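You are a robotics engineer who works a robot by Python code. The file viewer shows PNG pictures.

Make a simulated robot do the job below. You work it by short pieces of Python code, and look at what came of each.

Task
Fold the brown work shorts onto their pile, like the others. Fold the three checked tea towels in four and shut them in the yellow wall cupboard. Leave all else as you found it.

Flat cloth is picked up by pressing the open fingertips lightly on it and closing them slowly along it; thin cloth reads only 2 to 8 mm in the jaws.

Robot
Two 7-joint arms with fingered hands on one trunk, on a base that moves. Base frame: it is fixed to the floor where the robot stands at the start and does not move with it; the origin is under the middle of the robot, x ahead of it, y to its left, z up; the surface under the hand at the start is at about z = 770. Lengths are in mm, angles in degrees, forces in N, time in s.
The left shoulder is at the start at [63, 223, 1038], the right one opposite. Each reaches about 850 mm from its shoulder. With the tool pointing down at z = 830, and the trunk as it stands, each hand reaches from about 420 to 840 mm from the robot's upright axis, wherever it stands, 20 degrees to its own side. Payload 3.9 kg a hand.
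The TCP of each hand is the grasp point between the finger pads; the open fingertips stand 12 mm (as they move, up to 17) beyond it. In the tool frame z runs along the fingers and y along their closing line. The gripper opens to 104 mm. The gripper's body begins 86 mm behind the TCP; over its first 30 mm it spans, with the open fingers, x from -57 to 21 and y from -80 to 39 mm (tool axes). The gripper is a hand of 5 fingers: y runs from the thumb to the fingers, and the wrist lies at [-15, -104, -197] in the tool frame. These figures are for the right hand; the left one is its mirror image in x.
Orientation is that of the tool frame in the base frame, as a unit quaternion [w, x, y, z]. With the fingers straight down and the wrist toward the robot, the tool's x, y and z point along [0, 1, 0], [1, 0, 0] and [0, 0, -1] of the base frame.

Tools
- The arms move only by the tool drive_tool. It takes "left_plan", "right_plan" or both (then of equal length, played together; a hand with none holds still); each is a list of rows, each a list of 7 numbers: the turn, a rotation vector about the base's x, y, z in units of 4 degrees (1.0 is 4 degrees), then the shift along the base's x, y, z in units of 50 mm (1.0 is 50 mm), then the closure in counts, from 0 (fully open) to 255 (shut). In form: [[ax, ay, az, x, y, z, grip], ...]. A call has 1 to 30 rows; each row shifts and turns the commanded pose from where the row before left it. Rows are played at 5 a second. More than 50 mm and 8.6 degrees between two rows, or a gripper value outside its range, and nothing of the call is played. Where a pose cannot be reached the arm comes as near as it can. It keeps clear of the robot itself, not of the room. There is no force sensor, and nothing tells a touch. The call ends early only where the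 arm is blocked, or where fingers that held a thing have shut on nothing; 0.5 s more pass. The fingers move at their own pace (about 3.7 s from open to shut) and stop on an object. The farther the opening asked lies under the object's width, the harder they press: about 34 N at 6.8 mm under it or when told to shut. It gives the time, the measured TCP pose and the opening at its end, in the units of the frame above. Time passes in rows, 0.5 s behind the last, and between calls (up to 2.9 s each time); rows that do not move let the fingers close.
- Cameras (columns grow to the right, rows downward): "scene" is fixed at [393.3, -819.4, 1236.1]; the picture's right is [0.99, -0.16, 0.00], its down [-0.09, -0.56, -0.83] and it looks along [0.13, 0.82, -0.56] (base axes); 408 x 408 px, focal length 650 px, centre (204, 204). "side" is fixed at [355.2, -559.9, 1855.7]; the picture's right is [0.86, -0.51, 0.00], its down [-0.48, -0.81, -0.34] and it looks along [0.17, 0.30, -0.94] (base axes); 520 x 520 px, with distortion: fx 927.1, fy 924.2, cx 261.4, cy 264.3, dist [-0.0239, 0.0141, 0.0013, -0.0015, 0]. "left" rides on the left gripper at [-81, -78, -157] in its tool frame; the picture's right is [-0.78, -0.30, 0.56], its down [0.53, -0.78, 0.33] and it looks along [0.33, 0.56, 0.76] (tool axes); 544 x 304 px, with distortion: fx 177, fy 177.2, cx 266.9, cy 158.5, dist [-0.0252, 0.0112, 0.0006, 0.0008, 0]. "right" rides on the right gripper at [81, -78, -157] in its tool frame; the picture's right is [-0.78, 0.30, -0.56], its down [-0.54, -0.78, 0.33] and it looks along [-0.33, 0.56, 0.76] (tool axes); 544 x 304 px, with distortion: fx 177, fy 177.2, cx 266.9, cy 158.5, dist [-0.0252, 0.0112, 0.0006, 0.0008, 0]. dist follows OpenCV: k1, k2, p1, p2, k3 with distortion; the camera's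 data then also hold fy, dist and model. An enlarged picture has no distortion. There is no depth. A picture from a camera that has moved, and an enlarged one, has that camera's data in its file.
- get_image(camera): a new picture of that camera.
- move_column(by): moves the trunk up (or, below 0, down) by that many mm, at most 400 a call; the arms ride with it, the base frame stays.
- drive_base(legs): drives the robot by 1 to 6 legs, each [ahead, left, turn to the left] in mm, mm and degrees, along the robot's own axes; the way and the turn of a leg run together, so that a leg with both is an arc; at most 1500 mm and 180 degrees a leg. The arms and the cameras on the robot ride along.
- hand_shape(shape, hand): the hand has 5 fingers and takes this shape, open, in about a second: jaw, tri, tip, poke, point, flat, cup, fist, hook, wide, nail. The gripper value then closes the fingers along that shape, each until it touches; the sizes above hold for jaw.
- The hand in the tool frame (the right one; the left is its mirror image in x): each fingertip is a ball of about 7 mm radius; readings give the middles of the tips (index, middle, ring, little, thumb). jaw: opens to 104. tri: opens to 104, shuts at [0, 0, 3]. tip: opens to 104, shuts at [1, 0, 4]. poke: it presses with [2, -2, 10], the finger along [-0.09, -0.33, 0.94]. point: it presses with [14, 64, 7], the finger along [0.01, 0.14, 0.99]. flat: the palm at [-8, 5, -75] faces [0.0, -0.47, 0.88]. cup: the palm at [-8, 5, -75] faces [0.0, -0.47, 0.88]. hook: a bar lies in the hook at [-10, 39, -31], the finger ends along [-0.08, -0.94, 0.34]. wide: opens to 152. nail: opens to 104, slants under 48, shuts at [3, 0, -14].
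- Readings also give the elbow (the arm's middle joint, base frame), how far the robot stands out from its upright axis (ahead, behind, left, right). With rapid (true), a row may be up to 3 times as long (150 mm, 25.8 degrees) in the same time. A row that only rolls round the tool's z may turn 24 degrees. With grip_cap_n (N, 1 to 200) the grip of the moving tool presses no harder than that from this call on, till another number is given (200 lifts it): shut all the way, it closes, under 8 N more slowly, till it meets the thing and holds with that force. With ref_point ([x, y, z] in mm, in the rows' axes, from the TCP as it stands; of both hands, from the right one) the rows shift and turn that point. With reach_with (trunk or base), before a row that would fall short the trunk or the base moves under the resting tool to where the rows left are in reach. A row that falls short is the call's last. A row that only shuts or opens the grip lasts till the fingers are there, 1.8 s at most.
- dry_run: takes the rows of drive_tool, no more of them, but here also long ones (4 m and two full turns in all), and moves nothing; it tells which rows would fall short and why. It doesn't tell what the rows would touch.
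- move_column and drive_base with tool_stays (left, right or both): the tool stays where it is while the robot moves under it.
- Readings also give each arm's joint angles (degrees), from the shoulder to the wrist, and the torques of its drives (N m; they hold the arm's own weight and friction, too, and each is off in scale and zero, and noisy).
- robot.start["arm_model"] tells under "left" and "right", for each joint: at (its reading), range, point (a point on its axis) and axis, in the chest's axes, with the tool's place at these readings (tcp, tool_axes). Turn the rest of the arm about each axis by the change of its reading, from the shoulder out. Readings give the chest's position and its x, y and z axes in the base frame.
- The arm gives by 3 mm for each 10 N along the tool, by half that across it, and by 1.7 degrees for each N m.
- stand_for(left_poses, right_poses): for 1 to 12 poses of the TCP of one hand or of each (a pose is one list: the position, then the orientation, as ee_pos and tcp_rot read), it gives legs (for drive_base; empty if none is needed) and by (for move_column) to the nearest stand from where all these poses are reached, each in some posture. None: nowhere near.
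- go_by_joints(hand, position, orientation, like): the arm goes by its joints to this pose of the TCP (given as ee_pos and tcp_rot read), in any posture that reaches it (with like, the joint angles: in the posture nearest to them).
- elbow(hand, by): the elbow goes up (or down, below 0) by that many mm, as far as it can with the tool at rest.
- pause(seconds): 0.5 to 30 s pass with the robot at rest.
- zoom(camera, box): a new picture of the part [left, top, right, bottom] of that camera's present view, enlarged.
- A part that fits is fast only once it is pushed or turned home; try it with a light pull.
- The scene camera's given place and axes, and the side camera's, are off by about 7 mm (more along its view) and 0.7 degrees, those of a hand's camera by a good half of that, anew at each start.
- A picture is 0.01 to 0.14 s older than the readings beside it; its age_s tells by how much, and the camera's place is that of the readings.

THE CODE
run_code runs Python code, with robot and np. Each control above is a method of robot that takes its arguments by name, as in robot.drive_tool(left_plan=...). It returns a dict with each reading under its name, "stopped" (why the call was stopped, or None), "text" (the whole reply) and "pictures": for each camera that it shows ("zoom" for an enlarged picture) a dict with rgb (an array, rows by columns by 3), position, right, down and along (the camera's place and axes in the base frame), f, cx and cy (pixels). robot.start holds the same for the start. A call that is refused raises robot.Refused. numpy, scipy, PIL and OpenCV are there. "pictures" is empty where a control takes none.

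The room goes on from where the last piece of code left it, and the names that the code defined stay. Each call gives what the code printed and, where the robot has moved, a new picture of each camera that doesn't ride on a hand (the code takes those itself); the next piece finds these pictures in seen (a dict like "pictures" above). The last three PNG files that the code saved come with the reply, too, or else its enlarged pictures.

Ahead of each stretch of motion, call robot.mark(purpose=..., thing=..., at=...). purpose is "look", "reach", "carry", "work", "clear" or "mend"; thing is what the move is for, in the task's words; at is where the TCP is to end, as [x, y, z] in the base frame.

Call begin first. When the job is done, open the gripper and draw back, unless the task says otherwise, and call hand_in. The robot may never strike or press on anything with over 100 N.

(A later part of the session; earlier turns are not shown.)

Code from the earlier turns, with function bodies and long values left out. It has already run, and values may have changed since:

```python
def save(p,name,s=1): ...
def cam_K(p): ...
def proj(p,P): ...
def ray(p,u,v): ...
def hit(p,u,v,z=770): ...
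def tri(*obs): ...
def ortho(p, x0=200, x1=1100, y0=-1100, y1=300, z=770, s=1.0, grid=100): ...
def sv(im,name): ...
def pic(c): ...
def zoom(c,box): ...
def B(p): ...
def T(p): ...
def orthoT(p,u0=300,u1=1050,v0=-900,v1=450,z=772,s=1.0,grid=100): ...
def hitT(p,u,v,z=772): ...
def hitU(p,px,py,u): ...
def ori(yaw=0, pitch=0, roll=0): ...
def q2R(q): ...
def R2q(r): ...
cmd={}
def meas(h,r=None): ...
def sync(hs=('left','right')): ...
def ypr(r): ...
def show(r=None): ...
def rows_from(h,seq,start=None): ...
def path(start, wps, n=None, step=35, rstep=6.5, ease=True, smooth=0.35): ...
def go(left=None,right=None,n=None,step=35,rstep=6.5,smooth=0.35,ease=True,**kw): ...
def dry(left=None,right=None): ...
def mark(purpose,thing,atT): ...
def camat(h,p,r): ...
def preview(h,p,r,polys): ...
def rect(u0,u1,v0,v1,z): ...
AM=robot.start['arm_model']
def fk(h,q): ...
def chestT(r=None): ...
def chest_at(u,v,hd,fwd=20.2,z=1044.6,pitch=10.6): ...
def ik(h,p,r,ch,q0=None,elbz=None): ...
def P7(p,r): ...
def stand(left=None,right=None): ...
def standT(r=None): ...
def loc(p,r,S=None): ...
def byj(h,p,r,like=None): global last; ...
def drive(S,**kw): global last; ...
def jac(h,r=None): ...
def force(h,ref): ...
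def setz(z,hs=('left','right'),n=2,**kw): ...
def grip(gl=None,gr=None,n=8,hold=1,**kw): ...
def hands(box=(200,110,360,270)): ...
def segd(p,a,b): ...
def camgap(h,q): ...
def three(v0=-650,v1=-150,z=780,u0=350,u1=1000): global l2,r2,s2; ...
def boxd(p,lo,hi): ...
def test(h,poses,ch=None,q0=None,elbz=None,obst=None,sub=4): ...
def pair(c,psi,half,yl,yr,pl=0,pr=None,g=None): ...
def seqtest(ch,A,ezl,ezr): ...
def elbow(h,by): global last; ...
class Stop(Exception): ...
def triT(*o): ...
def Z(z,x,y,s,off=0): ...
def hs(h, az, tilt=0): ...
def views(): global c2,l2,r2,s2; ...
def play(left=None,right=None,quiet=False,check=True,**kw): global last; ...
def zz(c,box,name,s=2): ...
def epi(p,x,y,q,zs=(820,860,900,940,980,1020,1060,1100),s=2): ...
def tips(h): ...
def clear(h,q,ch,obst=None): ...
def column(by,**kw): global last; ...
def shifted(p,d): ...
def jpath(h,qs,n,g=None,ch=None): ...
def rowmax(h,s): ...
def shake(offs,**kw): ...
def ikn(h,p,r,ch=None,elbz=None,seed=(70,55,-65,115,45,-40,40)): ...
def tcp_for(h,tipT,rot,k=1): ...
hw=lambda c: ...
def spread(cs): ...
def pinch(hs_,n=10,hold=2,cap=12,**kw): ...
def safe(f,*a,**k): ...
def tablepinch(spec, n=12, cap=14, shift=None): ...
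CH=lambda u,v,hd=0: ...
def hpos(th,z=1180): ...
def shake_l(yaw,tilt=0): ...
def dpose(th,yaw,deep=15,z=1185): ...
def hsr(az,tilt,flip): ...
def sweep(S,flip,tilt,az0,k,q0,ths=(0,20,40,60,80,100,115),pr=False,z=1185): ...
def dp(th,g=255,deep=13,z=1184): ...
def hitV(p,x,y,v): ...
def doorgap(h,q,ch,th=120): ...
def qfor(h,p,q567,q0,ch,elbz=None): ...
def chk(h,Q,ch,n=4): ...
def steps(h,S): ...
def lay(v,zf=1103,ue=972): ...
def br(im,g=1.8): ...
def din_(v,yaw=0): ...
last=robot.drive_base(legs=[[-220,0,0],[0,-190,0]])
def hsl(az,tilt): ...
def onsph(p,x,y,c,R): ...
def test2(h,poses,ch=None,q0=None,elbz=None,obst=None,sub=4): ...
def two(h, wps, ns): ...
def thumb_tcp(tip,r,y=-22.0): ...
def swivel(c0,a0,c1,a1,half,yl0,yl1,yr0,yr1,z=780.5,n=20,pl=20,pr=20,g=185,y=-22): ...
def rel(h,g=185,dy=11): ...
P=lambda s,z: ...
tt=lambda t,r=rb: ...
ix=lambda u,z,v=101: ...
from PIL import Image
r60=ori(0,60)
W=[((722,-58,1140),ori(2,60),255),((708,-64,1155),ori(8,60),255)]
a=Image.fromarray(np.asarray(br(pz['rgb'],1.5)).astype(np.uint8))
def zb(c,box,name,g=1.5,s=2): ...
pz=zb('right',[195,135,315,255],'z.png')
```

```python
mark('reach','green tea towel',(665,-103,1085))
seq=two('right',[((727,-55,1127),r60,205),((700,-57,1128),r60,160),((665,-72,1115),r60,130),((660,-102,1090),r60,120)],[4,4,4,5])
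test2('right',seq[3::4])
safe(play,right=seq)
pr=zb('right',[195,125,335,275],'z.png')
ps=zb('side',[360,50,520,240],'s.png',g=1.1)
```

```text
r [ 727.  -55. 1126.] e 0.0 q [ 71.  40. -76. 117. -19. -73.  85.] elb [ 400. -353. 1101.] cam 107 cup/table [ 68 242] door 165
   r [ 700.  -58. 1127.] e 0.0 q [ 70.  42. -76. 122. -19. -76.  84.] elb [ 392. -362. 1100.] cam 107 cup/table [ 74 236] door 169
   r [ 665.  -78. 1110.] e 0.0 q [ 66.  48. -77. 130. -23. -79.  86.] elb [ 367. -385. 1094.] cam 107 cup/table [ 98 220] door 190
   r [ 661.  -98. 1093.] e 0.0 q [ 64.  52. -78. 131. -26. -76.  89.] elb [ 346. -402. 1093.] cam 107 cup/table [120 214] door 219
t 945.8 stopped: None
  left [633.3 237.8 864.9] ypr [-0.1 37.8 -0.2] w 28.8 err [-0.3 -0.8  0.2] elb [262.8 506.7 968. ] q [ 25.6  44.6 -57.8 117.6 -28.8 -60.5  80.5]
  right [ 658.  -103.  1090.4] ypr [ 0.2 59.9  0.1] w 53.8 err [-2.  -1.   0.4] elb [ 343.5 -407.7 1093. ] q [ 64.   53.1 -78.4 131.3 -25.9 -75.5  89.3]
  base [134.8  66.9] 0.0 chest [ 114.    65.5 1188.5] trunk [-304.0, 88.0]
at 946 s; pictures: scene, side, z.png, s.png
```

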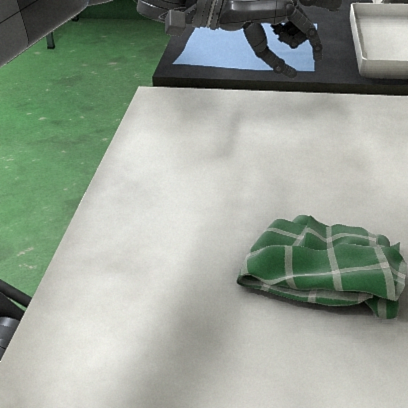

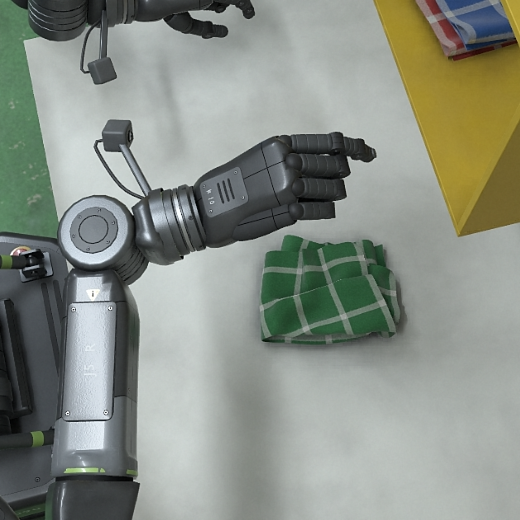

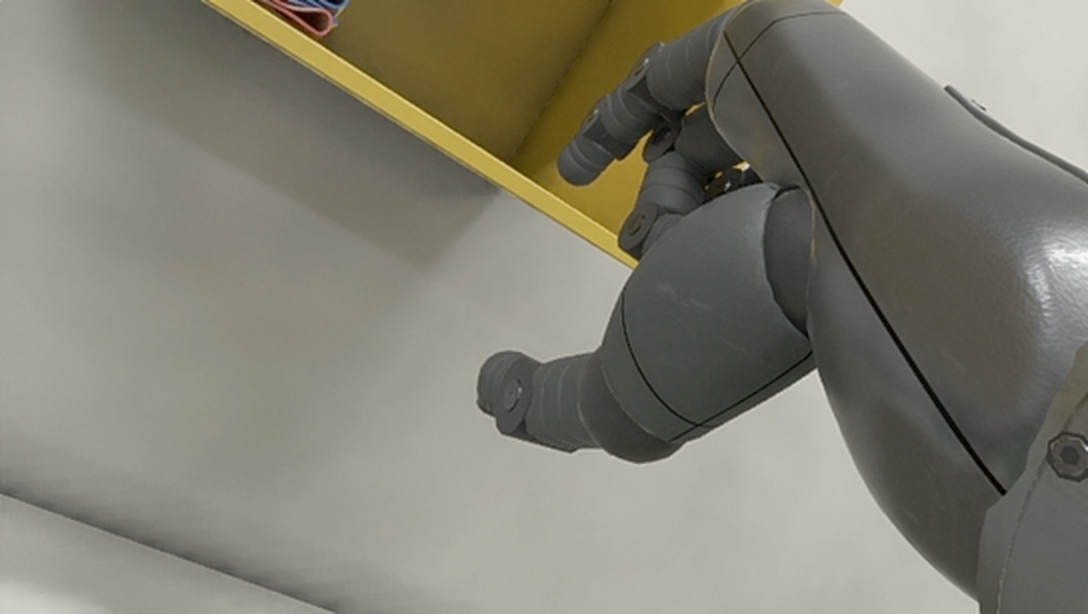

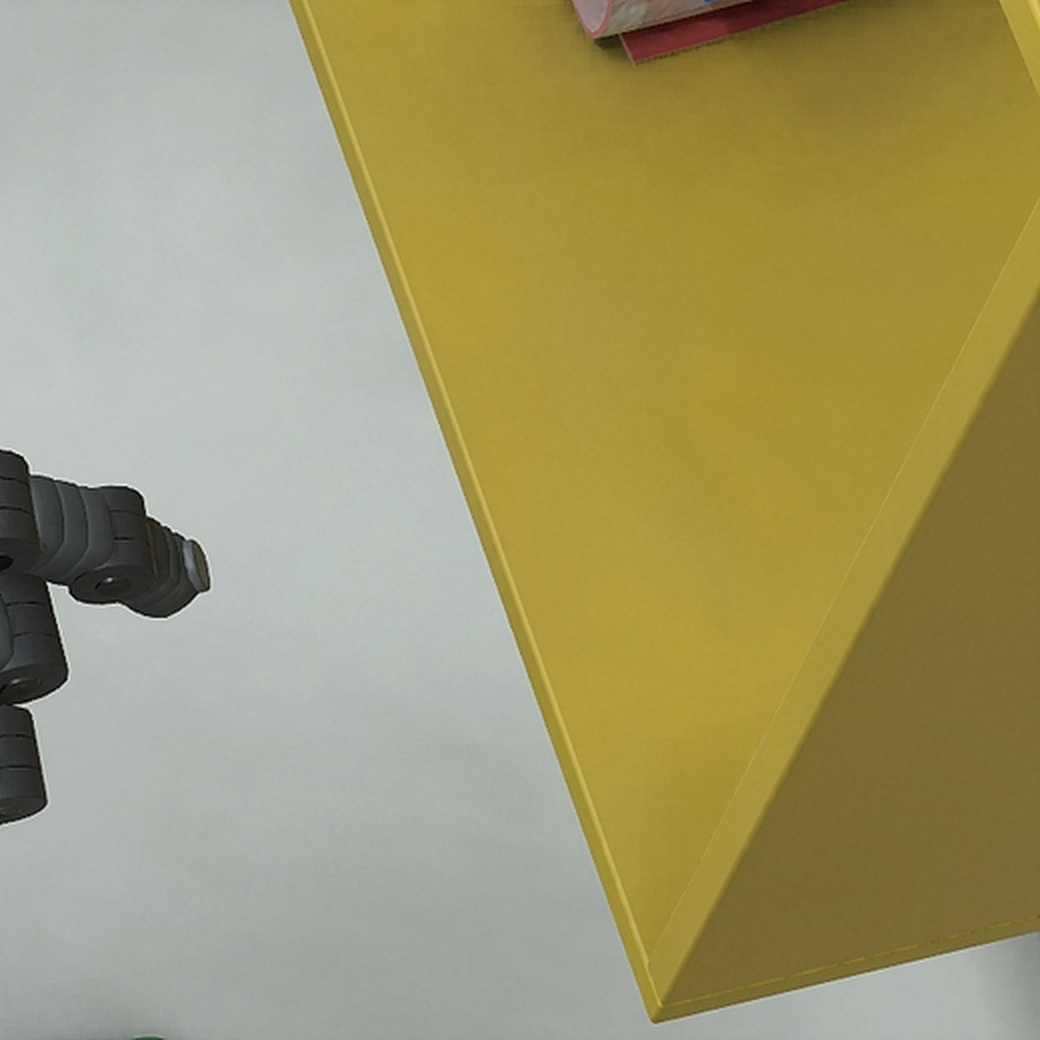

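```python
ps=zb('side',[245,205,415,375],'s.png',g=1.3)
pc=zb('scene',[225,175,408,358],'c.png',g=1.3)
im=orthoT(ps,540,820,-260,0,z=782,s=3.5,grid=50)
sv(br(im,1.3),'o.png')
```

```text
at 946 s; pictures: s.png, c.png, o.png
```

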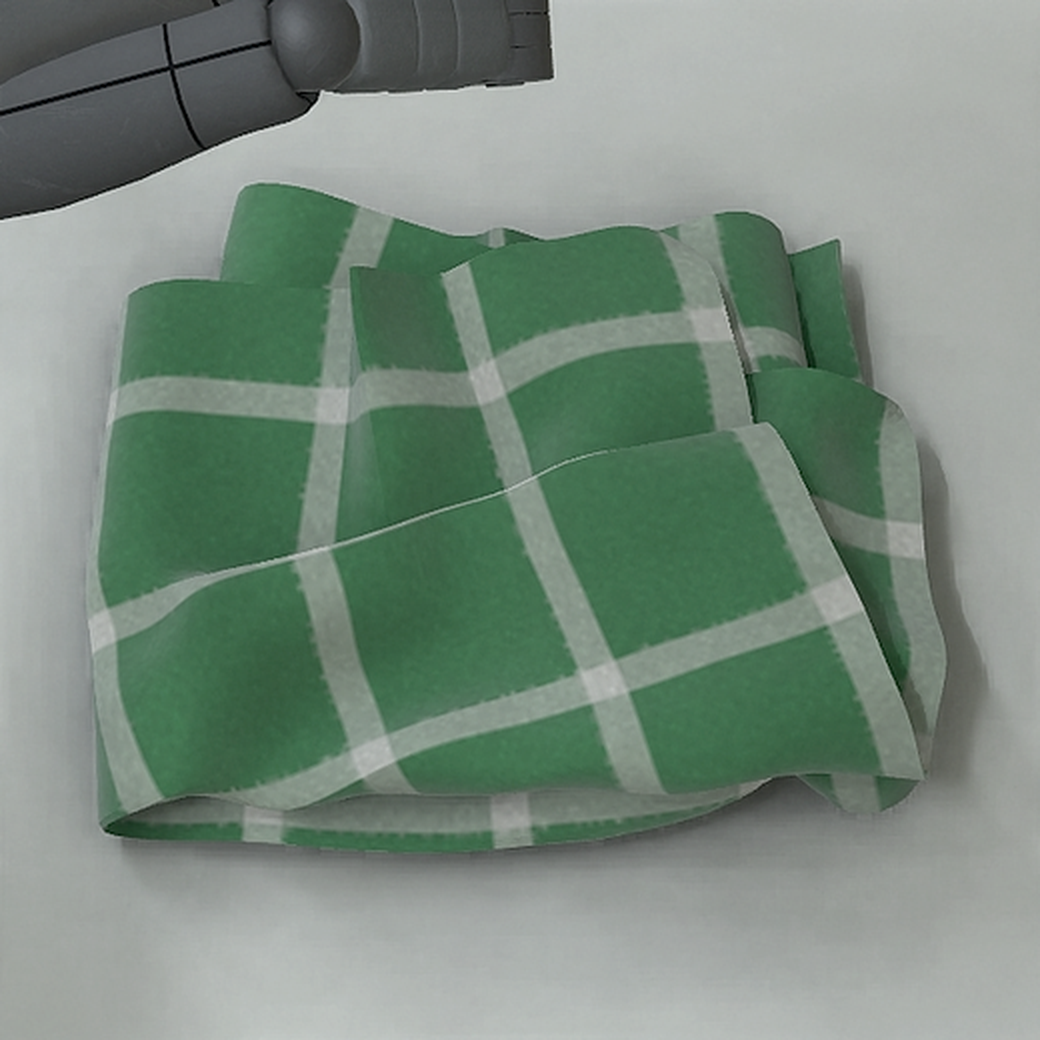

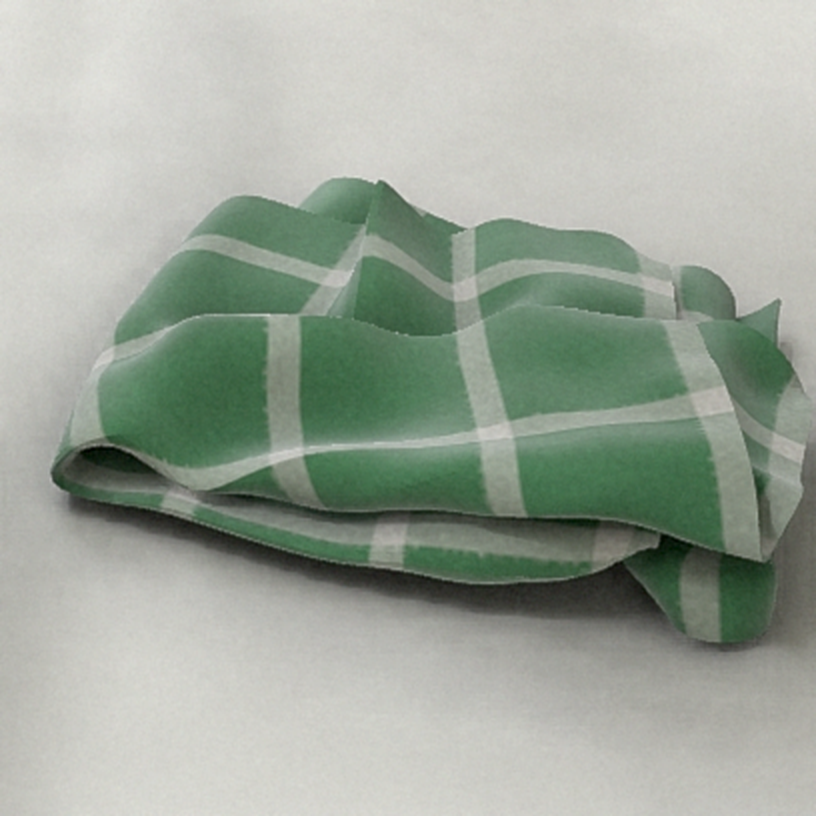

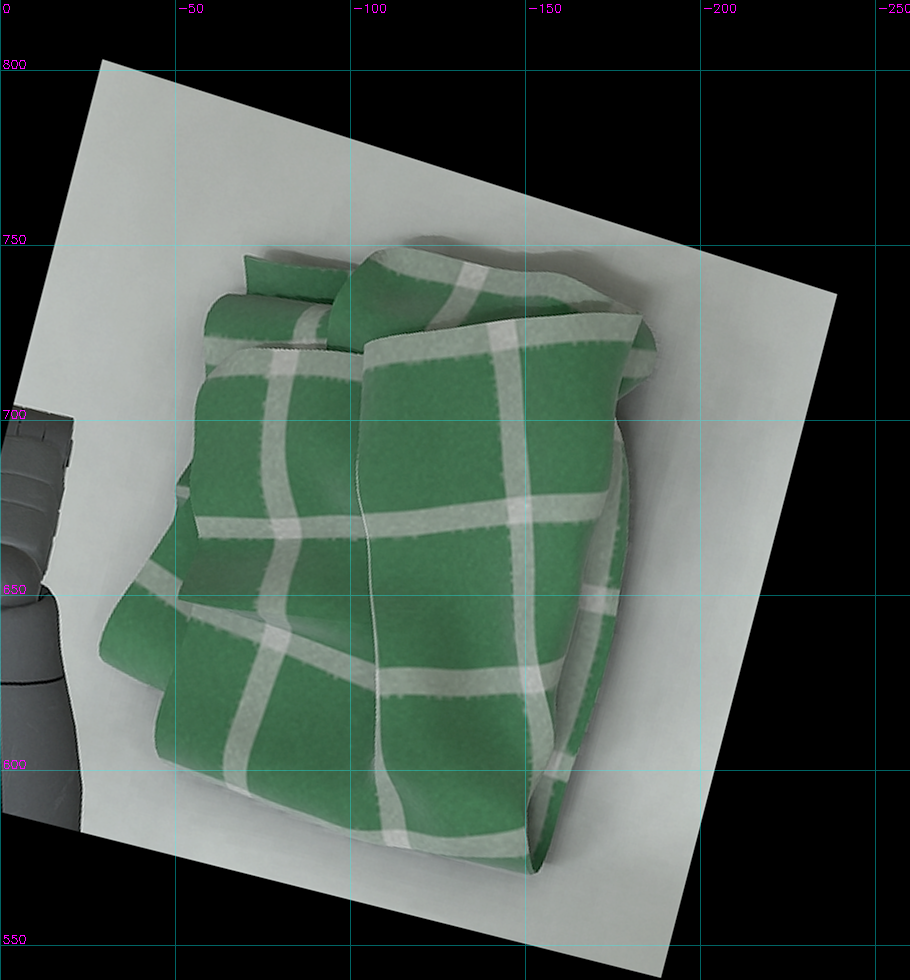

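```python
import linecache
ks=[k for k in linecache.cache if k.startswith('code')]
ks.sort(key=lambda s:int(s[4:]) if s[4:].isdigit() else -1)
print(len(ks),ks[:3],ks[-3:])
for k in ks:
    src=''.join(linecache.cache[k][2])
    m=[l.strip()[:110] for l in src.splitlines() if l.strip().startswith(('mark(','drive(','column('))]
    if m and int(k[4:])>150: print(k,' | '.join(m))
```

```text
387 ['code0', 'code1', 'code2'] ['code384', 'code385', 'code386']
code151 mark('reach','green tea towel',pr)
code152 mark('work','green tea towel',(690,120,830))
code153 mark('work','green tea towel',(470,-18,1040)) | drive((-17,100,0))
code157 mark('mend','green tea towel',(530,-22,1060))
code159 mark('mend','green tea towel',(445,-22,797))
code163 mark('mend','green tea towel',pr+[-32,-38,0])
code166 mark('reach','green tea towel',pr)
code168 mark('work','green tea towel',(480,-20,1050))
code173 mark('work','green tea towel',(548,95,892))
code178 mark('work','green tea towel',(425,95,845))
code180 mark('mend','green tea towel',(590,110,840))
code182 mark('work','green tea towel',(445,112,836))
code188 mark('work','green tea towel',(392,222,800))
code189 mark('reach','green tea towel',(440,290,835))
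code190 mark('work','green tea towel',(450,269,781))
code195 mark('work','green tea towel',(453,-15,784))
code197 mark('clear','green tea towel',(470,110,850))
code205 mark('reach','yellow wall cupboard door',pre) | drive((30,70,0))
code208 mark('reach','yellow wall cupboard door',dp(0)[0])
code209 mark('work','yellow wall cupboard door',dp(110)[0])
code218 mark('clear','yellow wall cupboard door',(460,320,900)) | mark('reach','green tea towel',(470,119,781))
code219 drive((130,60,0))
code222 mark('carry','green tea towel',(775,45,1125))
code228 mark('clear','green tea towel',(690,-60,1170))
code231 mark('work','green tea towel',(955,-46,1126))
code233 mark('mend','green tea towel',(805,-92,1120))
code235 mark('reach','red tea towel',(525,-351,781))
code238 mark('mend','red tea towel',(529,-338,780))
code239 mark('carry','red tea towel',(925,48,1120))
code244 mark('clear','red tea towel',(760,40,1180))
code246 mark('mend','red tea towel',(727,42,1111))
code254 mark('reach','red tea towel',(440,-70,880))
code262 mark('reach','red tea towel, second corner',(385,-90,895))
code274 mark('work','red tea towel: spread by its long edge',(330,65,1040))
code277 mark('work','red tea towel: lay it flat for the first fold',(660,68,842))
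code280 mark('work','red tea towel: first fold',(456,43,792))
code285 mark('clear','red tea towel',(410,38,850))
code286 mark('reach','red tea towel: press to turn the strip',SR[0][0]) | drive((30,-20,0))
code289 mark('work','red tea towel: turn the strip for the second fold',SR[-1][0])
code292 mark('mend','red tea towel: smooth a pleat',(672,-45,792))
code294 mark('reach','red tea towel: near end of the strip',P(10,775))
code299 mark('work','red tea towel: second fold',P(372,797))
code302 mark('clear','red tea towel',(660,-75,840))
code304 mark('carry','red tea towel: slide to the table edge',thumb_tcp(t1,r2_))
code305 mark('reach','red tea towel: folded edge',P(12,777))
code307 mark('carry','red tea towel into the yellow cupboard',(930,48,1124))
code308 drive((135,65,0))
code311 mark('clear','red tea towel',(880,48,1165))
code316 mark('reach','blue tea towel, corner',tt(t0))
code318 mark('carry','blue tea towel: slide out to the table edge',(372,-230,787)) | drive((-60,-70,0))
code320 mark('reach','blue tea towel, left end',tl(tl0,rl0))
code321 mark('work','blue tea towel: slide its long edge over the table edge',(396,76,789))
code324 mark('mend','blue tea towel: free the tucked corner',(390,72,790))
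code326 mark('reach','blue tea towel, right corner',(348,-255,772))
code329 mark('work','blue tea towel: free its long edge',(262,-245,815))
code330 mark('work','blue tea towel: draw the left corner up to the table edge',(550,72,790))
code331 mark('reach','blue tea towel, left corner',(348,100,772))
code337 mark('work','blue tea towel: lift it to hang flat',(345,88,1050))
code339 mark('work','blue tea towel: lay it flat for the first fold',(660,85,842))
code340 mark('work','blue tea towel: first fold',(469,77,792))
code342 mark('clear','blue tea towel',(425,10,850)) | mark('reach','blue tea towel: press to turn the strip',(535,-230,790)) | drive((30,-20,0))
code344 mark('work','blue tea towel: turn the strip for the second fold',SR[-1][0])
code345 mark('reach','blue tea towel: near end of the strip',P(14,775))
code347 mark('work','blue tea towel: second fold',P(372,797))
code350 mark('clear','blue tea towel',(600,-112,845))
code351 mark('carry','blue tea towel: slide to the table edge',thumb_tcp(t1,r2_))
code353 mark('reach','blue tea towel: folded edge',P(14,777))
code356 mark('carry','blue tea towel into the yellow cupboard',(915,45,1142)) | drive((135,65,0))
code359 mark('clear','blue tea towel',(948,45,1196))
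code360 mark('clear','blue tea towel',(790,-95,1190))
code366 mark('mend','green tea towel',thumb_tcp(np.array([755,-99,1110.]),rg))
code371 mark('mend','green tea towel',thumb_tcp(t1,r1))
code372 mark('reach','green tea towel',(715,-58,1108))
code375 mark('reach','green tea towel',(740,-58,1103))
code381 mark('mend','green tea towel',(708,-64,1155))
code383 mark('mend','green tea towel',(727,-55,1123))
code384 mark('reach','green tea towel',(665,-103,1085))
at 946 s; pictures: none, as the robot has not moved
```

```python
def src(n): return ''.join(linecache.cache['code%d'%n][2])
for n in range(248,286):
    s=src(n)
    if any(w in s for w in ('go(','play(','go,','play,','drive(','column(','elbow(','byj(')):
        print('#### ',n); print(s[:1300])
```

```text
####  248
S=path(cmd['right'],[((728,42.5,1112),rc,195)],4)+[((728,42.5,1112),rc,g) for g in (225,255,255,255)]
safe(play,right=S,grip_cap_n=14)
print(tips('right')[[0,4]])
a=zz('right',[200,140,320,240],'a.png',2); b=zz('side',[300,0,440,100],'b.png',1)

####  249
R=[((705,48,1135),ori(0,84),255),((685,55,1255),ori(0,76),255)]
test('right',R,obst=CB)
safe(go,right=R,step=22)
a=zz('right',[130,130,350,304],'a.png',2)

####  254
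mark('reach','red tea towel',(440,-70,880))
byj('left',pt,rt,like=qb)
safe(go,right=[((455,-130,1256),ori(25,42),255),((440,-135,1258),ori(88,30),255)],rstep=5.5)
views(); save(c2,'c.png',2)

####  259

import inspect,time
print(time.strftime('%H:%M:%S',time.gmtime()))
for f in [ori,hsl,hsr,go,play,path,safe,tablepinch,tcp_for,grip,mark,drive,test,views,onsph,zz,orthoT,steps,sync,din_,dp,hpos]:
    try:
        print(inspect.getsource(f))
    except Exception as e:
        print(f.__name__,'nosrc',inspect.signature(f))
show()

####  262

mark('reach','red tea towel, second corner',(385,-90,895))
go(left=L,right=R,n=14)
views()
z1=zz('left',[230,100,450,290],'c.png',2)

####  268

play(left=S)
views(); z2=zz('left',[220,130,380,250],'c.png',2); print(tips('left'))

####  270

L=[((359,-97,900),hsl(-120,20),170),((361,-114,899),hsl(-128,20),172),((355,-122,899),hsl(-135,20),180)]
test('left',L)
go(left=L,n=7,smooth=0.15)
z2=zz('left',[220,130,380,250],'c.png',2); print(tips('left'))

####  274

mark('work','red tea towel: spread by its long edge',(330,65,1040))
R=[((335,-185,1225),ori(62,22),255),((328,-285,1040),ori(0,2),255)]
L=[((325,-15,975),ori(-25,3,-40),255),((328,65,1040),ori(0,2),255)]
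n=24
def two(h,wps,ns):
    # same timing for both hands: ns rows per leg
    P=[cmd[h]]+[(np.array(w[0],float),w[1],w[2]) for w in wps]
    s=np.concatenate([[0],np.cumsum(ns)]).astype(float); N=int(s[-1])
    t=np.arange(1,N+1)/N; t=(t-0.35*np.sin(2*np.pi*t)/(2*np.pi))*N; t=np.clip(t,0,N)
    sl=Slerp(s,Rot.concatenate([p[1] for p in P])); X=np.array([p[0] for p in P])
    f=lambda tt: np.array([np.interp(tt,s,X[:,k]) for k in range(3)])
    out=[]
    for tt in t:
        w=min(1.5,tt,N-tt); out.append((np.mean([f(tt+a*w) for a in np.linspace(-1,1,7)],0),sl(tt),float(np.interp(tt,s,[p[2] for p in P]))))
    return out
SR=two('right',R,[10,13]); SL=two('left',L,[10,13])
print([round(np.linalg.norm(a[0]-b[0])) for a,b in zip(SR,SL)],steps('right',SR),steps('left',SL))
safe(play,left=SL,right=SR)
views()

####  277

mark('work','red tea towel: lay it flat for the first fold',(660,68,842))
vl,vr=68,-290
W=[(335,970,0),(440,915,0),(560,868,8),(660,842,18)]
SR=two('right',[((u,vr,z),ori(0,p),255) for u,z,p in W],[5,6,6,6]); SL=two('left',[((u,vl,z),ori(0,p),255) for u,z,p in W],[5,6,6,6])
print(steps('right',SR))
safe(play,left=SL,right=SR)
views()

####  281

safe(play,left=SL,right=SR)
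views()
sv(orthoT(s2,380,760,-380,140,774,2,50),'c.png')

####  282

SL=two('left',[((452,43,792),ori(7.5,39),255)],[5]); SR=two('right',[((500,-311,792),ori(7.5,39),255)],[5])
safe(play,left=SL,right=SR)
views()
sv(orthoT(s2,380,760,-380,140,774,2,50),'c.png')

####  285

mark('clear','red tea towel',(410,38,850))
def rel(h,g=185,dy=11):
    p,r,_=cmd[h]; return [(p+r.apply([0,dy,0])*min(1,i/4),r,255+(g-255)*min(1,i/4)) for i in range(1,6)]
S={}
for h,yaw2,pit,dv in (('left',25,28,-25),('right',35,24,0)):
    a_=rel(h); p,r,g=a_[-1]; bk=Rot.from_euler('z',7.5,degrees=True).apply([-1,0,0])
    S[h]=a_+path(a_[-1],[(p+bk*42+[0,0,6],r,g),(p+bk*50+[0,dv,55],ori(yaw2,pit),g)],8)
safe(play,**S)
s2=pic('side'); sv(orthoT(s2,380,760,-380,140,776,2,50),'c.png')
at 946 s; pictures: none, as the robot has not moved
```

```python
import re
pts={'A':((925,778),(765,560)),'A29':((840,600),(712,402)),'ridge_end':((770,425),(692,322)),'x339_29':((603,680),(492,433)),'edge339':((640,793),(507,515)),'x290':((372,758),(287,455)),'edge290':((395,793),(303,505)),'loop':((103,826),(53,472)),'low143':((513,848),(386,567)),'C':((838,240),(778,300)),'peak':((352,267),(380,181)),'x_131_end':((712,325),(657,292)),'x131_339':((485,385),(462,291)),'flapx':((905,540),(790,455)),'flapbottom':((857,812),(702,640)),'x131_290':((332,407),(340,280))}
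for k,(a_,b_) in pts.items():
    r_=triT((ps,a_[0]/2,a_[1]/2),(pc,b_[0]/2,b_[1]/2)); print(k,np.round(r_[0]),r_[1])
pc2=zb('scene',[340,225,408,330],'c.png',g=1.4)
ps2=zb('side',[350,235,410,345],'s.png',g=1.4)
pf=pic('right'); sv(br(pf['rgb'],1.3),'r.png')
```

```text
A [ 731. -188.  801.] [4.5, 4.5]
A29 [ 722. -153.  816.] [3.9, 3.9]
ridge_end [ 722. -113.  808.] [4.8, 4.8]
x339_29 [ 675. -154.  802.] [3.4, 3.4]
edge339 [ 677. -176.  797.] [4.1, 4.1]
x290 [ 628. -154.  792.] [3.6, 3.6]
edge290 [ 632. -160.  781.] [4.0, 4.0]
loop [ 574. -151.  778.] [3.0, 3.0]
low143 [ 652. -176.  779.] [3.7, 3.7]
C [751. -71. 785.] [4.4, 4.4]
peak [650. -59. 805.] [3.7, 3.7]
x_131_end [718. -86. 796.] [4.1, 4.1]
x131_339 [671. -85. 791.] [3.8, 3.8]
flapx [ 744. -137.  789.] [4.8, 4.8]
flapbottom [ 722. -185.  773.] [4.6, 4.6]
x131_290 [641. -81. 789.] [4.0, 4.0]
at 946 s; pictures: c.png, s.png, r.png
```

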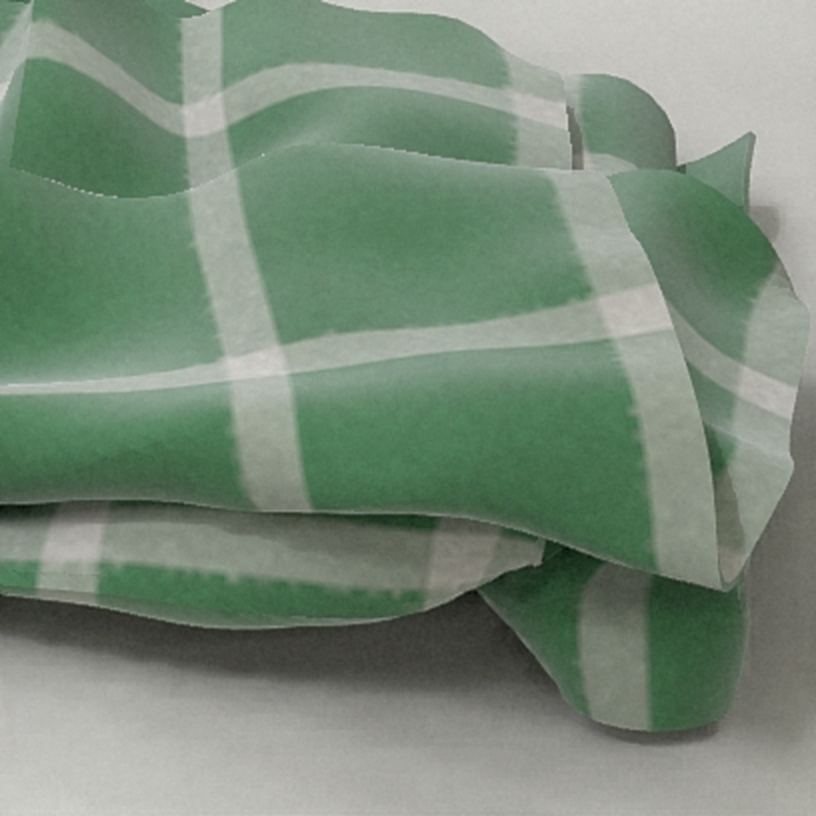

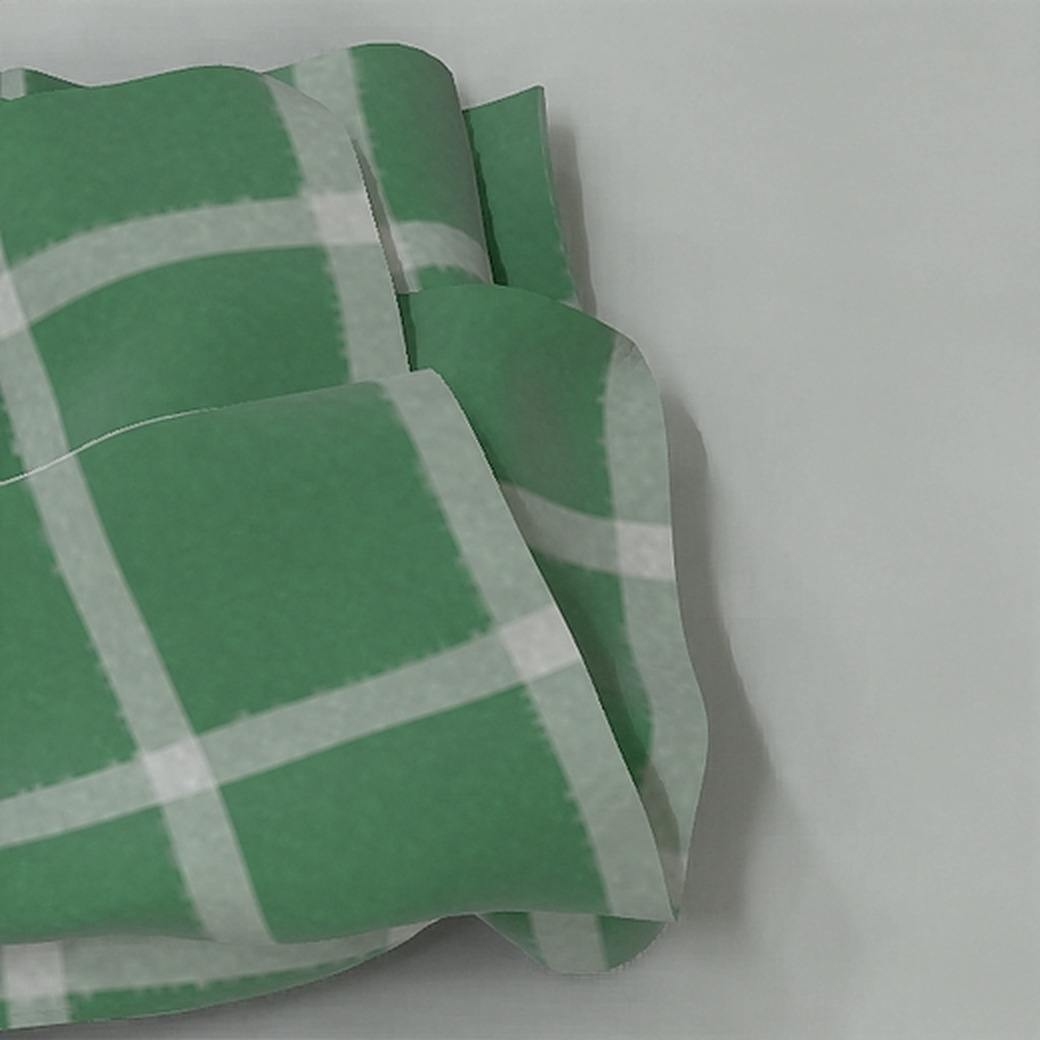

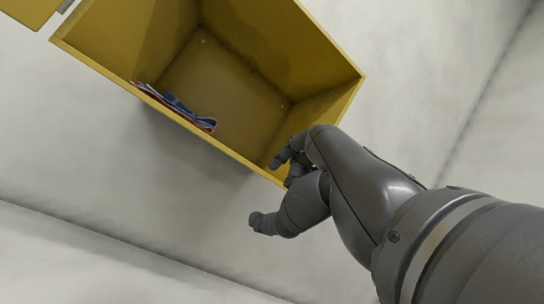

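```python
def hwid(c): return (104-0.41*c)/2+7
def tt2(tip,r,c): return np.array(tip,float)-r.apply([0,-hwid(c),3.0])
for yaw in (55,70):
  for pit in (45,):
    rA=ori(yaw,pit); dA=np.array([np.cos(np.radians(yaw)),np.sin(np.radians(yaw)),0])
    tA=np.array([724,-183,791.])
    W=[((665,-190,980),ori(yaw/2,50),140),(tt2(tA-dA*45+[0,0,8],rA,150),rA,150),(tt2(tA,rA,150),rA,150),((690,-170,900),ori(yaw,35),255),((650,-120,1150),ori(yaw,25),255)]
    print(yaw,pit); test2('right',W)
print(AM['right']['range'])
```

```text
55 45
   r [ 665. -190.  980.] e 0.0 q [ 52.  74. -74. 110. -72. -18. 145.] elb [ 240. -465. 1122.] cam 107 cup/table [106 200] door 261
   r [ 708. -205.  821.] e 66.5 q [  87.   48. -144.   82.  -90.  -48.  170.] elb [ 379. -390. 1154.] cam 107 cup/table [118  62] door 355
   r [ 734. -168.  813.] e 65.9 q [  82.   44. -135.   78.  -90.  -42.  170.] elb [ 390. -375. 1132.] cam 107 cup/table [172  55] door 367
   r [ 690. -170.  900.] e 59.5 q [ 100.   57. -136.   98.  -90.  -20.  170.] elb [ 344. -422. 1201.] cam 107 cup/table [105  78] door 334
   r [ 650. -120. 1150.] e 0.0 q [106.  63. -91. 100. -58.  42. 154.] elb [ 313. -439. 1228.] cam 107 cup/table [ 40 212] door 259
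70 45
   r [ 665. -190.  980.] e 7.2 q [  89.   73. -117.  107.  -90.  -25.  170.] elb [ 266. -463. 1174.] cam 107 cup/table [102 201] door 262
   r [ 715. -209.  821.] e 100.1 q [  87.   47. -145.   79. -100.  -49.  170.] elb [ 383. -387. 1153.] cam 107 cup/table [116  53] door 349
   r [ 730. -166.  813.] e 98.7 q [  86.   41. -145.   77.  -95.  -48.  170.] elb [ 405. -362. 1148.] cam 107 cup/table [176  50] door 364
   r [ 690. -170.  900.] e 90.5 q [ 104.   53. -145.   97.  -96.  -27.  170.] elb [ 359. -409. 1218.] cam 107 cup/table [112  76] door 329
   r [ 650. -120. 1150.] e 80.1 q [110.  58. -98.  88. -35.  52. 126.] elb [ 333. -424. 1244.] cam 101 cup/table [ 25 210] door 259
[[-66.0, 170.0], [-23.0, 147.0], [-147.0, 147.0], [2.0, 144.0], [-164.0, 164.0], [-115.0, 115.0], [-172.0, 172.0]]
at 946 s; pictures: none, as the robot has not moved
```

```python
for yaw,pit in ((55,45),(45,45),(55,35),(65,35)):
    rA=ori(yaw,pit); dA=np.array([np.cos(np.radians(yaw)),np.sin(np.radians(yaw)),0])
    W=[((665,-190,980),ori(yaw/3,50),140),(tt2(tA-dA*45+[0,0,8],rA,150),rA,150),(tt2(tA,rA,150),rA,150)]
    S=path(cmd['right'],W,20)
    print(yaw,pit,robot.dry_run(right_plan=rows_from('right',S))['text'])
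    test2('right',W,elbz=980)
```

```text
55 45 right hand would fall short: row 12, 13, 14, 15, 16, 17 (row 12: joint 7 at its end (1 is at the shoulder); short by 22.0 mm and 5.0 degrees; another posture of the arm reaches the last pose; with reach_with the robot looks for a place from which the rows are in reach)
right fingertips at the last pose, as now bent (base frame): [[678.0, -349.0, 835.0], [635.0, -396.0, 844.0], [638.0, -413.0, 849.0], [642.0, -425.0, 852.0], [640.0, -380.0, 787.0]]
   r [ 665. -190.  980.] e 0.0 q [  8.  51. -15. 116.  12. -18.  39.] elb [ 195. -407.  982.] cam 107 cup/table [109 104] door 261
   r [ 708. -205.  821.] e 0.1 q [ 35.  39. -33.  51. -40.  58.  77.] elb [ 312. -353.  980.] cam 93 cup/table [120  54] door 357
   r [ 734. -168.  813.] e 0.0 q [ 40.  34. -38.  45. -39.  56.  75.] elb [ 340. -327.  980.] cam 94 cup/table [176  46] door 397
45 45 right hand would fall short: row 13, 14, 15, 16, 18 (row 13: joint 7 at its end (1 is at the shoulder); short by 18.0 mm and 3.0 degrees; another posture of the arm reaches the last pose; with reach_with the robot looks for a place from which the rows are in reach)
right fingertips at the last pose, as now bent (base frame): [[682.0, -355.0, 835.0], [632.0, -394.0, 844.0], [632.0, -412.0, 849.0], [633.0, -424.0, 852.0], [639.0, -379.0, 787.0]]
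   r [ 665. -190.  980.] e 0.0 q [  8.  51. -17. 118.   1. -22.  50.] elb [ 196. -406.  981.] cam 107 cup/table [110 104] door 260
   r [ 705. -202.  821.] e 0.0 q [ 28.  44. -36.  66. -30.  39.  75.] elb [ 276. -377.  979.] cam 105 cup/table [122  54] door 355
   r [ 737. -170.  813.] e 0.0 q [ 36.  39. -44.  59. -27.  38.  72.] elb [ 312. -353.  980.] cam 106 cup/table [177  46] door 398
55 35 every row is in reach
right fingertips at the last pose, as now bent (base frame): [[684.0, -345.0, 827.0], [642.0, -390.0, 847.0], [647.0, -407.0, 853.0], [650.0, -418.0, 857.0], [639.0, -381.0, 788.0]]
   r [ 665. -190.  980.] e 0.0 q [  8.  51. -15. 116.  12. -18.  39.] elb [ 195. -407.  982.] cam 107 cup/table [109 104] door 261
   r [ 710. -202.  818.] e 0.0 q [ 35.  39. -29.  57. 121. -55. -89.] elb [ 313. -353.  980.] cam 94 cup/table [116  64] door 355
   r [ 736. -165.  810.] e 0.0 q [ 40.  33. -33.  52. 121. -53. -90.] elb [ 340. -327.  980.] cam 95 cup/table [162  56] door 386
65 35 right hand would fall short: row 10, 11, 12, 13, 14, 15, 16, 17 (row 10: joint 7 at its end (1 is at the shoulder); short by 9.0 mm and 2.0 degrees; another posture of the arm reaches the last pose; with reach_with the robot looks for a place from which the rows are in reach)
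right fingertips at the last pose, as now bent (base frame): [[677.0, -338.0, 827.0], [644.0, -390.0, 847.0], [651.0, -406.0, 853.0], [657.0, -416.0, 857.0], [640.0, -381.0, 788.0]]
   r [ 665. -190.  980.] e 0.0 q [  8.  51. -14. 114.  29. -15.  23.] elb [ 195. -408.  983.] cam 107 cup/table [108 105] door 261
   r [ 714. -204.  818.] e 0.0 q [ 43.  28. -13.  39. 104. -77. -95.] elb [ 359. -307.  983.] cam 69 cup/table [114  64] door 357
   r [ 733. -164.  810.] e 0.0 q [ 45.  22.  -7.  36.  95. -76. -96.] elb [ 377. -274.  980.] cam 69 cup/table [162  56] door 388
at 946 s; pictures: scene, side
```

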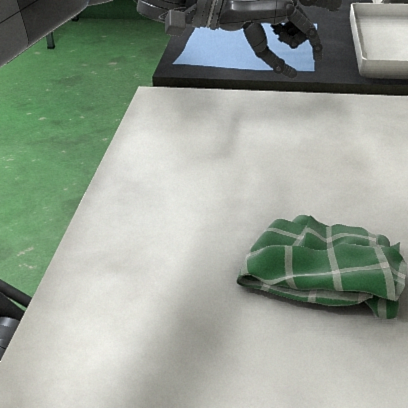

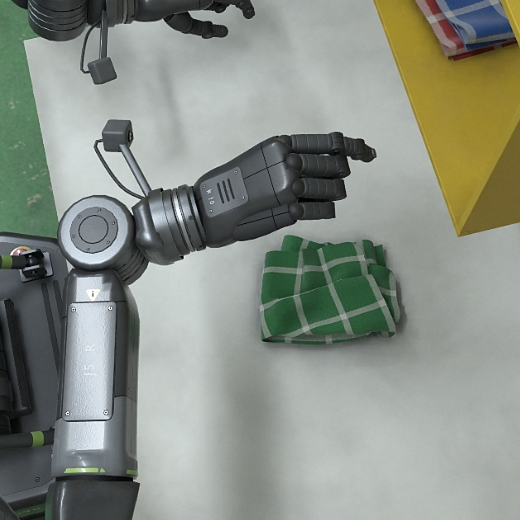

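```python
ch=chestT()
rA=ori(52,43); dA=np.array([np.cos(np.radians(52)),np.sin(np.radians(52)),0])
pre=tt2(tA-dA*55+[0,0,45],rA,150); print(pre)
qA,e,pts=ik('right',pre,rA,ch,[30,42,-35,62,-35,48,76],elbz=990); print(qA.round(),e,pts[3])
chk('right',[np.array(last['right_joint angles']),qA],ch,10)
test2('right',[(tt2(tA-dA*30+[0,0,3],rA,150),rA,150),(tt2(tA,rA,150),rA,150),((715,-165,880),ori(45,40),255),((660,-130,1000),ori(25,35),255),((640,-60,1180),ori(30,30),255)],q0=qA)
```

```text
[ 701.6 -211.7  857.5]
[ 32.  45. -31.  65. -43.  49.  86.] 0.0003678849361198115 [ 286.6 -380.8  990.5]
[ 687.  -91. 1088.] [ 61.  52. -74. 125. -28. -63.  89.] elb [ 340. -403. 1083.] 223 (39, 203) 107
[ 713.  -86. 1080.] [ 58.  52. -69. 118. -29. -51.  89.] elb [ 337. -401. 1072.] 216 (12, 193) 107
[ 735.  -88. 1068.] [ 54.  51. -64. 111. -31. -38.  88.] elb [ 334. -398. 1061.] 218 (-14, 183) 107
[ 752.  -94. 1050.] [ 51.  50. -60. 105. -33. -26.  88.] elb [ 329. -395. 1050.] 228 (-32, 174) 107
[ 763. -106. 1026.] [ 48.  49. -55.  98. -34. -13.  88.] elb [ 324. -393. 1040.] 245 (-19, 164) 107
[ 768. -122.  998.] [ 45.  48. -50.  92. -36.  -1.  88.] elb [ 318. -390. 1029.] 269 (4, 155) 107
[ 765. -141.  965.] [ 41.  48. -45.  85. -38.  12.  87.] elb [ 311. -388. 1019.] 298 (27, 146) 107
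[ 753. -164.  930.] [ 38.  47. -41.  78. -39.  24.  87.] elb [ 304. -385. 1009.] 331 (63, 137) 107
[ 732. -187.  893.] [ 35.  46. -36.  72. -41.  37.  87.] elb [ 296. -383. 1000.] 368 (106, 127) 106
[ 702. -212.  857.] [ 32.  45. -31.  65. -43.  49.  86.] elb [ 287. -381.  991.] 408 (153, 93) 99
   r [ 717. -192.  815.] e 0.0 q [ 34.  38. -32.  55. -44.  52.  80.] elb [ 309. -349.  974.] cam 98 cup/table [161  51] door 409
   r [ 735. -168.  812.] e 0.0 q [ 37.  34. -34.  51. -45.  51.  80.] elb [ 327. -331.  972.] cam 98 cup/table [173  48] door 397
   r [ 715. -165.  880.] e 0.0 q [ 34.  48. -40.  80. -50.  29. 102.] elb [ 287. -392. 1005.] cam 102 cup/table [112  66] door 354
   r [ 660. -130. 1000.] e 0.0 q [  98.   66. -115.  120.   -2.  -28.   94.] elb [ 301. -448. 1196.] cam 107 cup/table [ 76 152] door 277
   r [ 640.  -60. 1180.] e 0.0 q [ 142.   52. -129.  120.   57.  -28.   67.] elb [ 300. -404. 1344.] cam 107 cup/table [ 85 293] door 206
at 946 s; pictures: none, as the robot has not moved
```

```python
W=[((630,-130,1010),ori(0,52),140),((625,-190,925),ori(4,44),150)]
S=path(cmd['right'],W,10)
print(robot.dry_run(right_plan=rows_from('right',S))['text'])
q1=test2('right',W)
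chk('right',[q1,qA],ch,8)
```

```text
every row is in reach
right fingertips at the last pose, as now bent (base frame): [[573.0, -362.0, 947.0], [510.0, -358.0, 957.0], [498.0, -372.0, 961.0], [491.0, -382.0, 965.0], [524.0, -352.0, 899.0]]
   r [ 630. -130. 1010.] e 0.0 q [ 57.  59. -82. 132. -29. -73.  95.] elb [ 305. -427. 1085.] cam 107 cup/table [128 202] door 247
   r [ 625. -190.  925.] e 0.0 q [ 51.  69. -86. 124. -34. -55. 107.] elb [ 257. -455. 1102.] cam 107 cup/table [149 159] door 300
[ 657. -175.  923.] [ 49.  66. -79. 117. -35. -42. 104.] elb [ 266. -447. 1089.] 344 (110, 157) 107
[ 684. -165.  920.] [ 46.  63. -72. 109. -36. -29. 102.] elb [ 273. -439. 1076.] 333 (94, 155) 107
[ 706. -162.  916.] [ 44.  60. -65. 102. -37. -16.  99.] elb [ 279. -431. 1062.] 331 (87, 152) 107
[ 721. -164.  910.] [ 42.  57. -58.  95. -38.  -3.  97.] elb [ 284. -422. 1048.] 336 (86, 147) 107
[ 728. -172.  901.] [ 39.  54. -52.  87. -39.  10.  94.] elb [ 287. -412. 1034.] 348 (90, 139) 107
[ 728. -183.  889.] [ 37.  51. -45.  80. -40.  23.  92.] elb [ 288. -402. 1019.] 364 (103, 128) 107
[ 719. -197.  875.] [ 34.  48. -38.  72. -42.  36.  89.] elb [ 288. -392. 1005.] 385 (125, 113) 106
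[ 702. -212.  857.] [ 32.  45. -31.  65. -43.  49.  86.] elb [ 287. -381.  991.] 408 (153, 93) 99
at 946 s; pictures: scene, side
```

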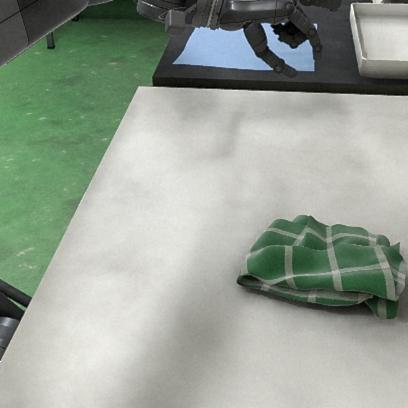

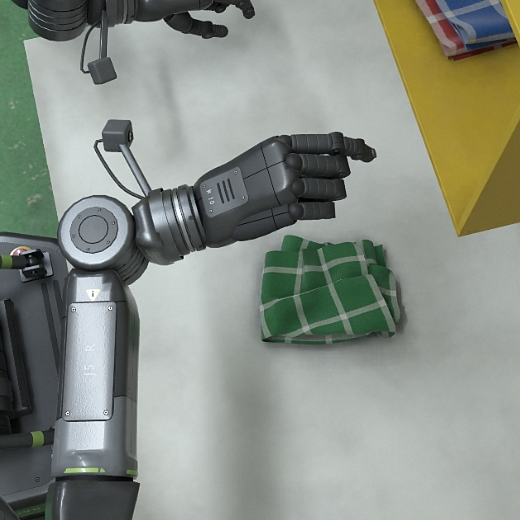

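```python
mark('mend','green tea towel: free corner of the fallen towel',pre)
W=[((645,-130,1010),ori(2,52),140),((660,-175,925),ori(10,45),150)]
go(right=W,n=9,quiet=True)
pm=zb('right',[130,170,330,304],'m.png',g=1.3)
byj('right',pre,rA,like=qA)
pr=zb('right',[150,130,330,290],'z.png',g=1.3)
print(tips('right')[[0,4]])
```

```text
t 951.3 stopped: None
  left [633.4 237.5 864.9] ypr [-0.1 37.8 -0.2] w 28.8 err [-0.2 -1.2  0.2] elb [262.8 506.7 968. ] q [ 25.6  44.6 -57.8 117.5 -28.8 -60.5  80.5]
  right [ 702.1 -211.6  857. ] ypr [51.7 43.2  0.1] w 42.8 err [ 0.5  0.1 -0.5] elb [ 285.6 -383.8  992. ] q [ 31.7  45.6 -32.2  65.8 -41.6  48.4  86.1]
  base [134.8  66.9] 0.0 chest [ 114.1   65.1 1188.9] trunk [-304.0, 88.0]
[[ 716.6 -193.3  874.5]
 [ 690.6 -226.9  835. ]]
at 951 s; pictures: scene, side, m.png, z.png
```

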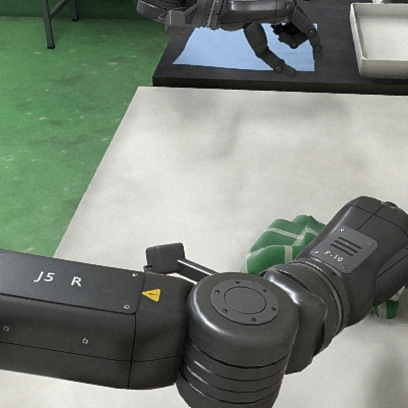

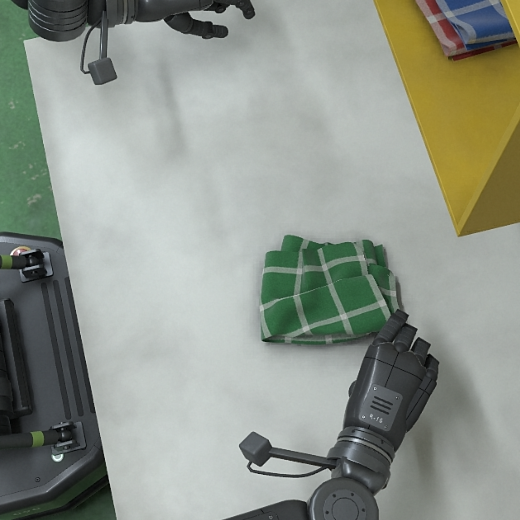

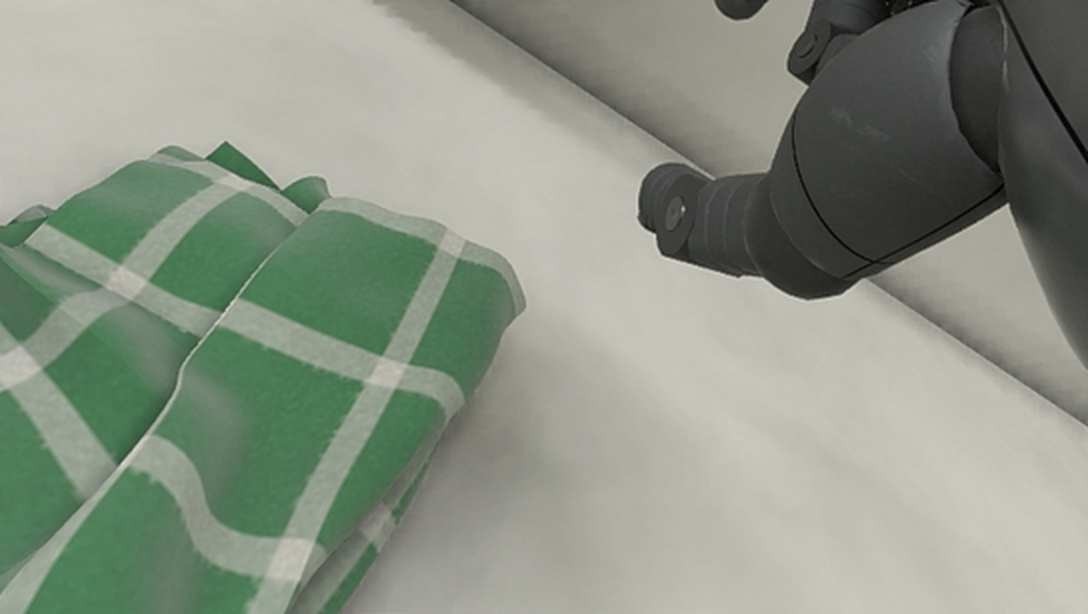

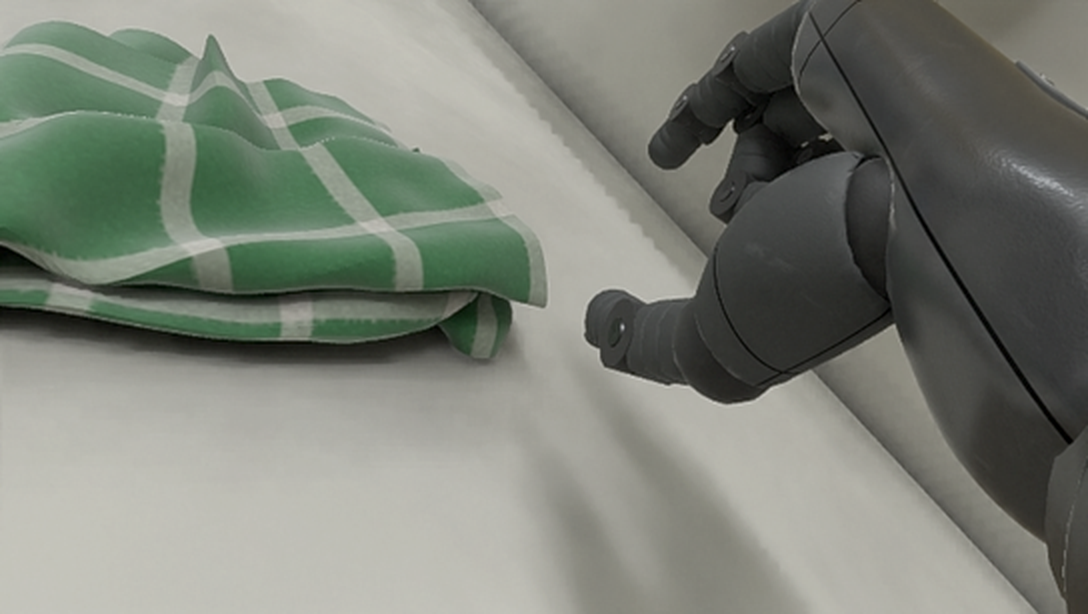

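```python
print('A',triT((pm,525/2,307/2),(pr,546/2,306/2)),triT((ps,925/2,778/2),(pr,546/2,306/2)))
print('A29',triT((pm,452/2,243/2),(pr,497/2,209/2)),triT((ps,840/2,600/2),(pr,497/2,209/2)))
print('x339',triT((pm,385/2,373/2),(pr,376/2,226/2)),triT((ps,603/2,680/2),(pr,376/2,226/2)))
print('edge339',triT((ps,640/2,793/2),(pr,409/2,290/2)))
print('flapbottom',triT((ps,857/2,812/2),(pr,481/2,358/2)))
pr2=zb('right',[205,185,265,235],'z.png',g=1.5)
```

```text
A (array([ 724.2, -190.2,  806.1]), [0.8, 0.8]) (array([ 725.6, -188.9,  804.3]), [0.2, 0.2])
A29 (array([ 715.1, -155.7,  818.1]), [1.0, 1.0]) (array([ 717.8, -153.1,  815.5]), [0.0, 0.0])
x339 (array([ 670.7, -156.9,  806.9]), [0.3, 0.3]) (array([ 671.1, -155.2,  805.7]), [0.8, 0.8])
edge339 (array([ 672.2, -178.7,  803.5]), [1.3, 1.3])
flapbottom (array([ 716.4, -186.3,  778.1]), [0.7, 0.7])
at 951 s; pictures: z.png
```

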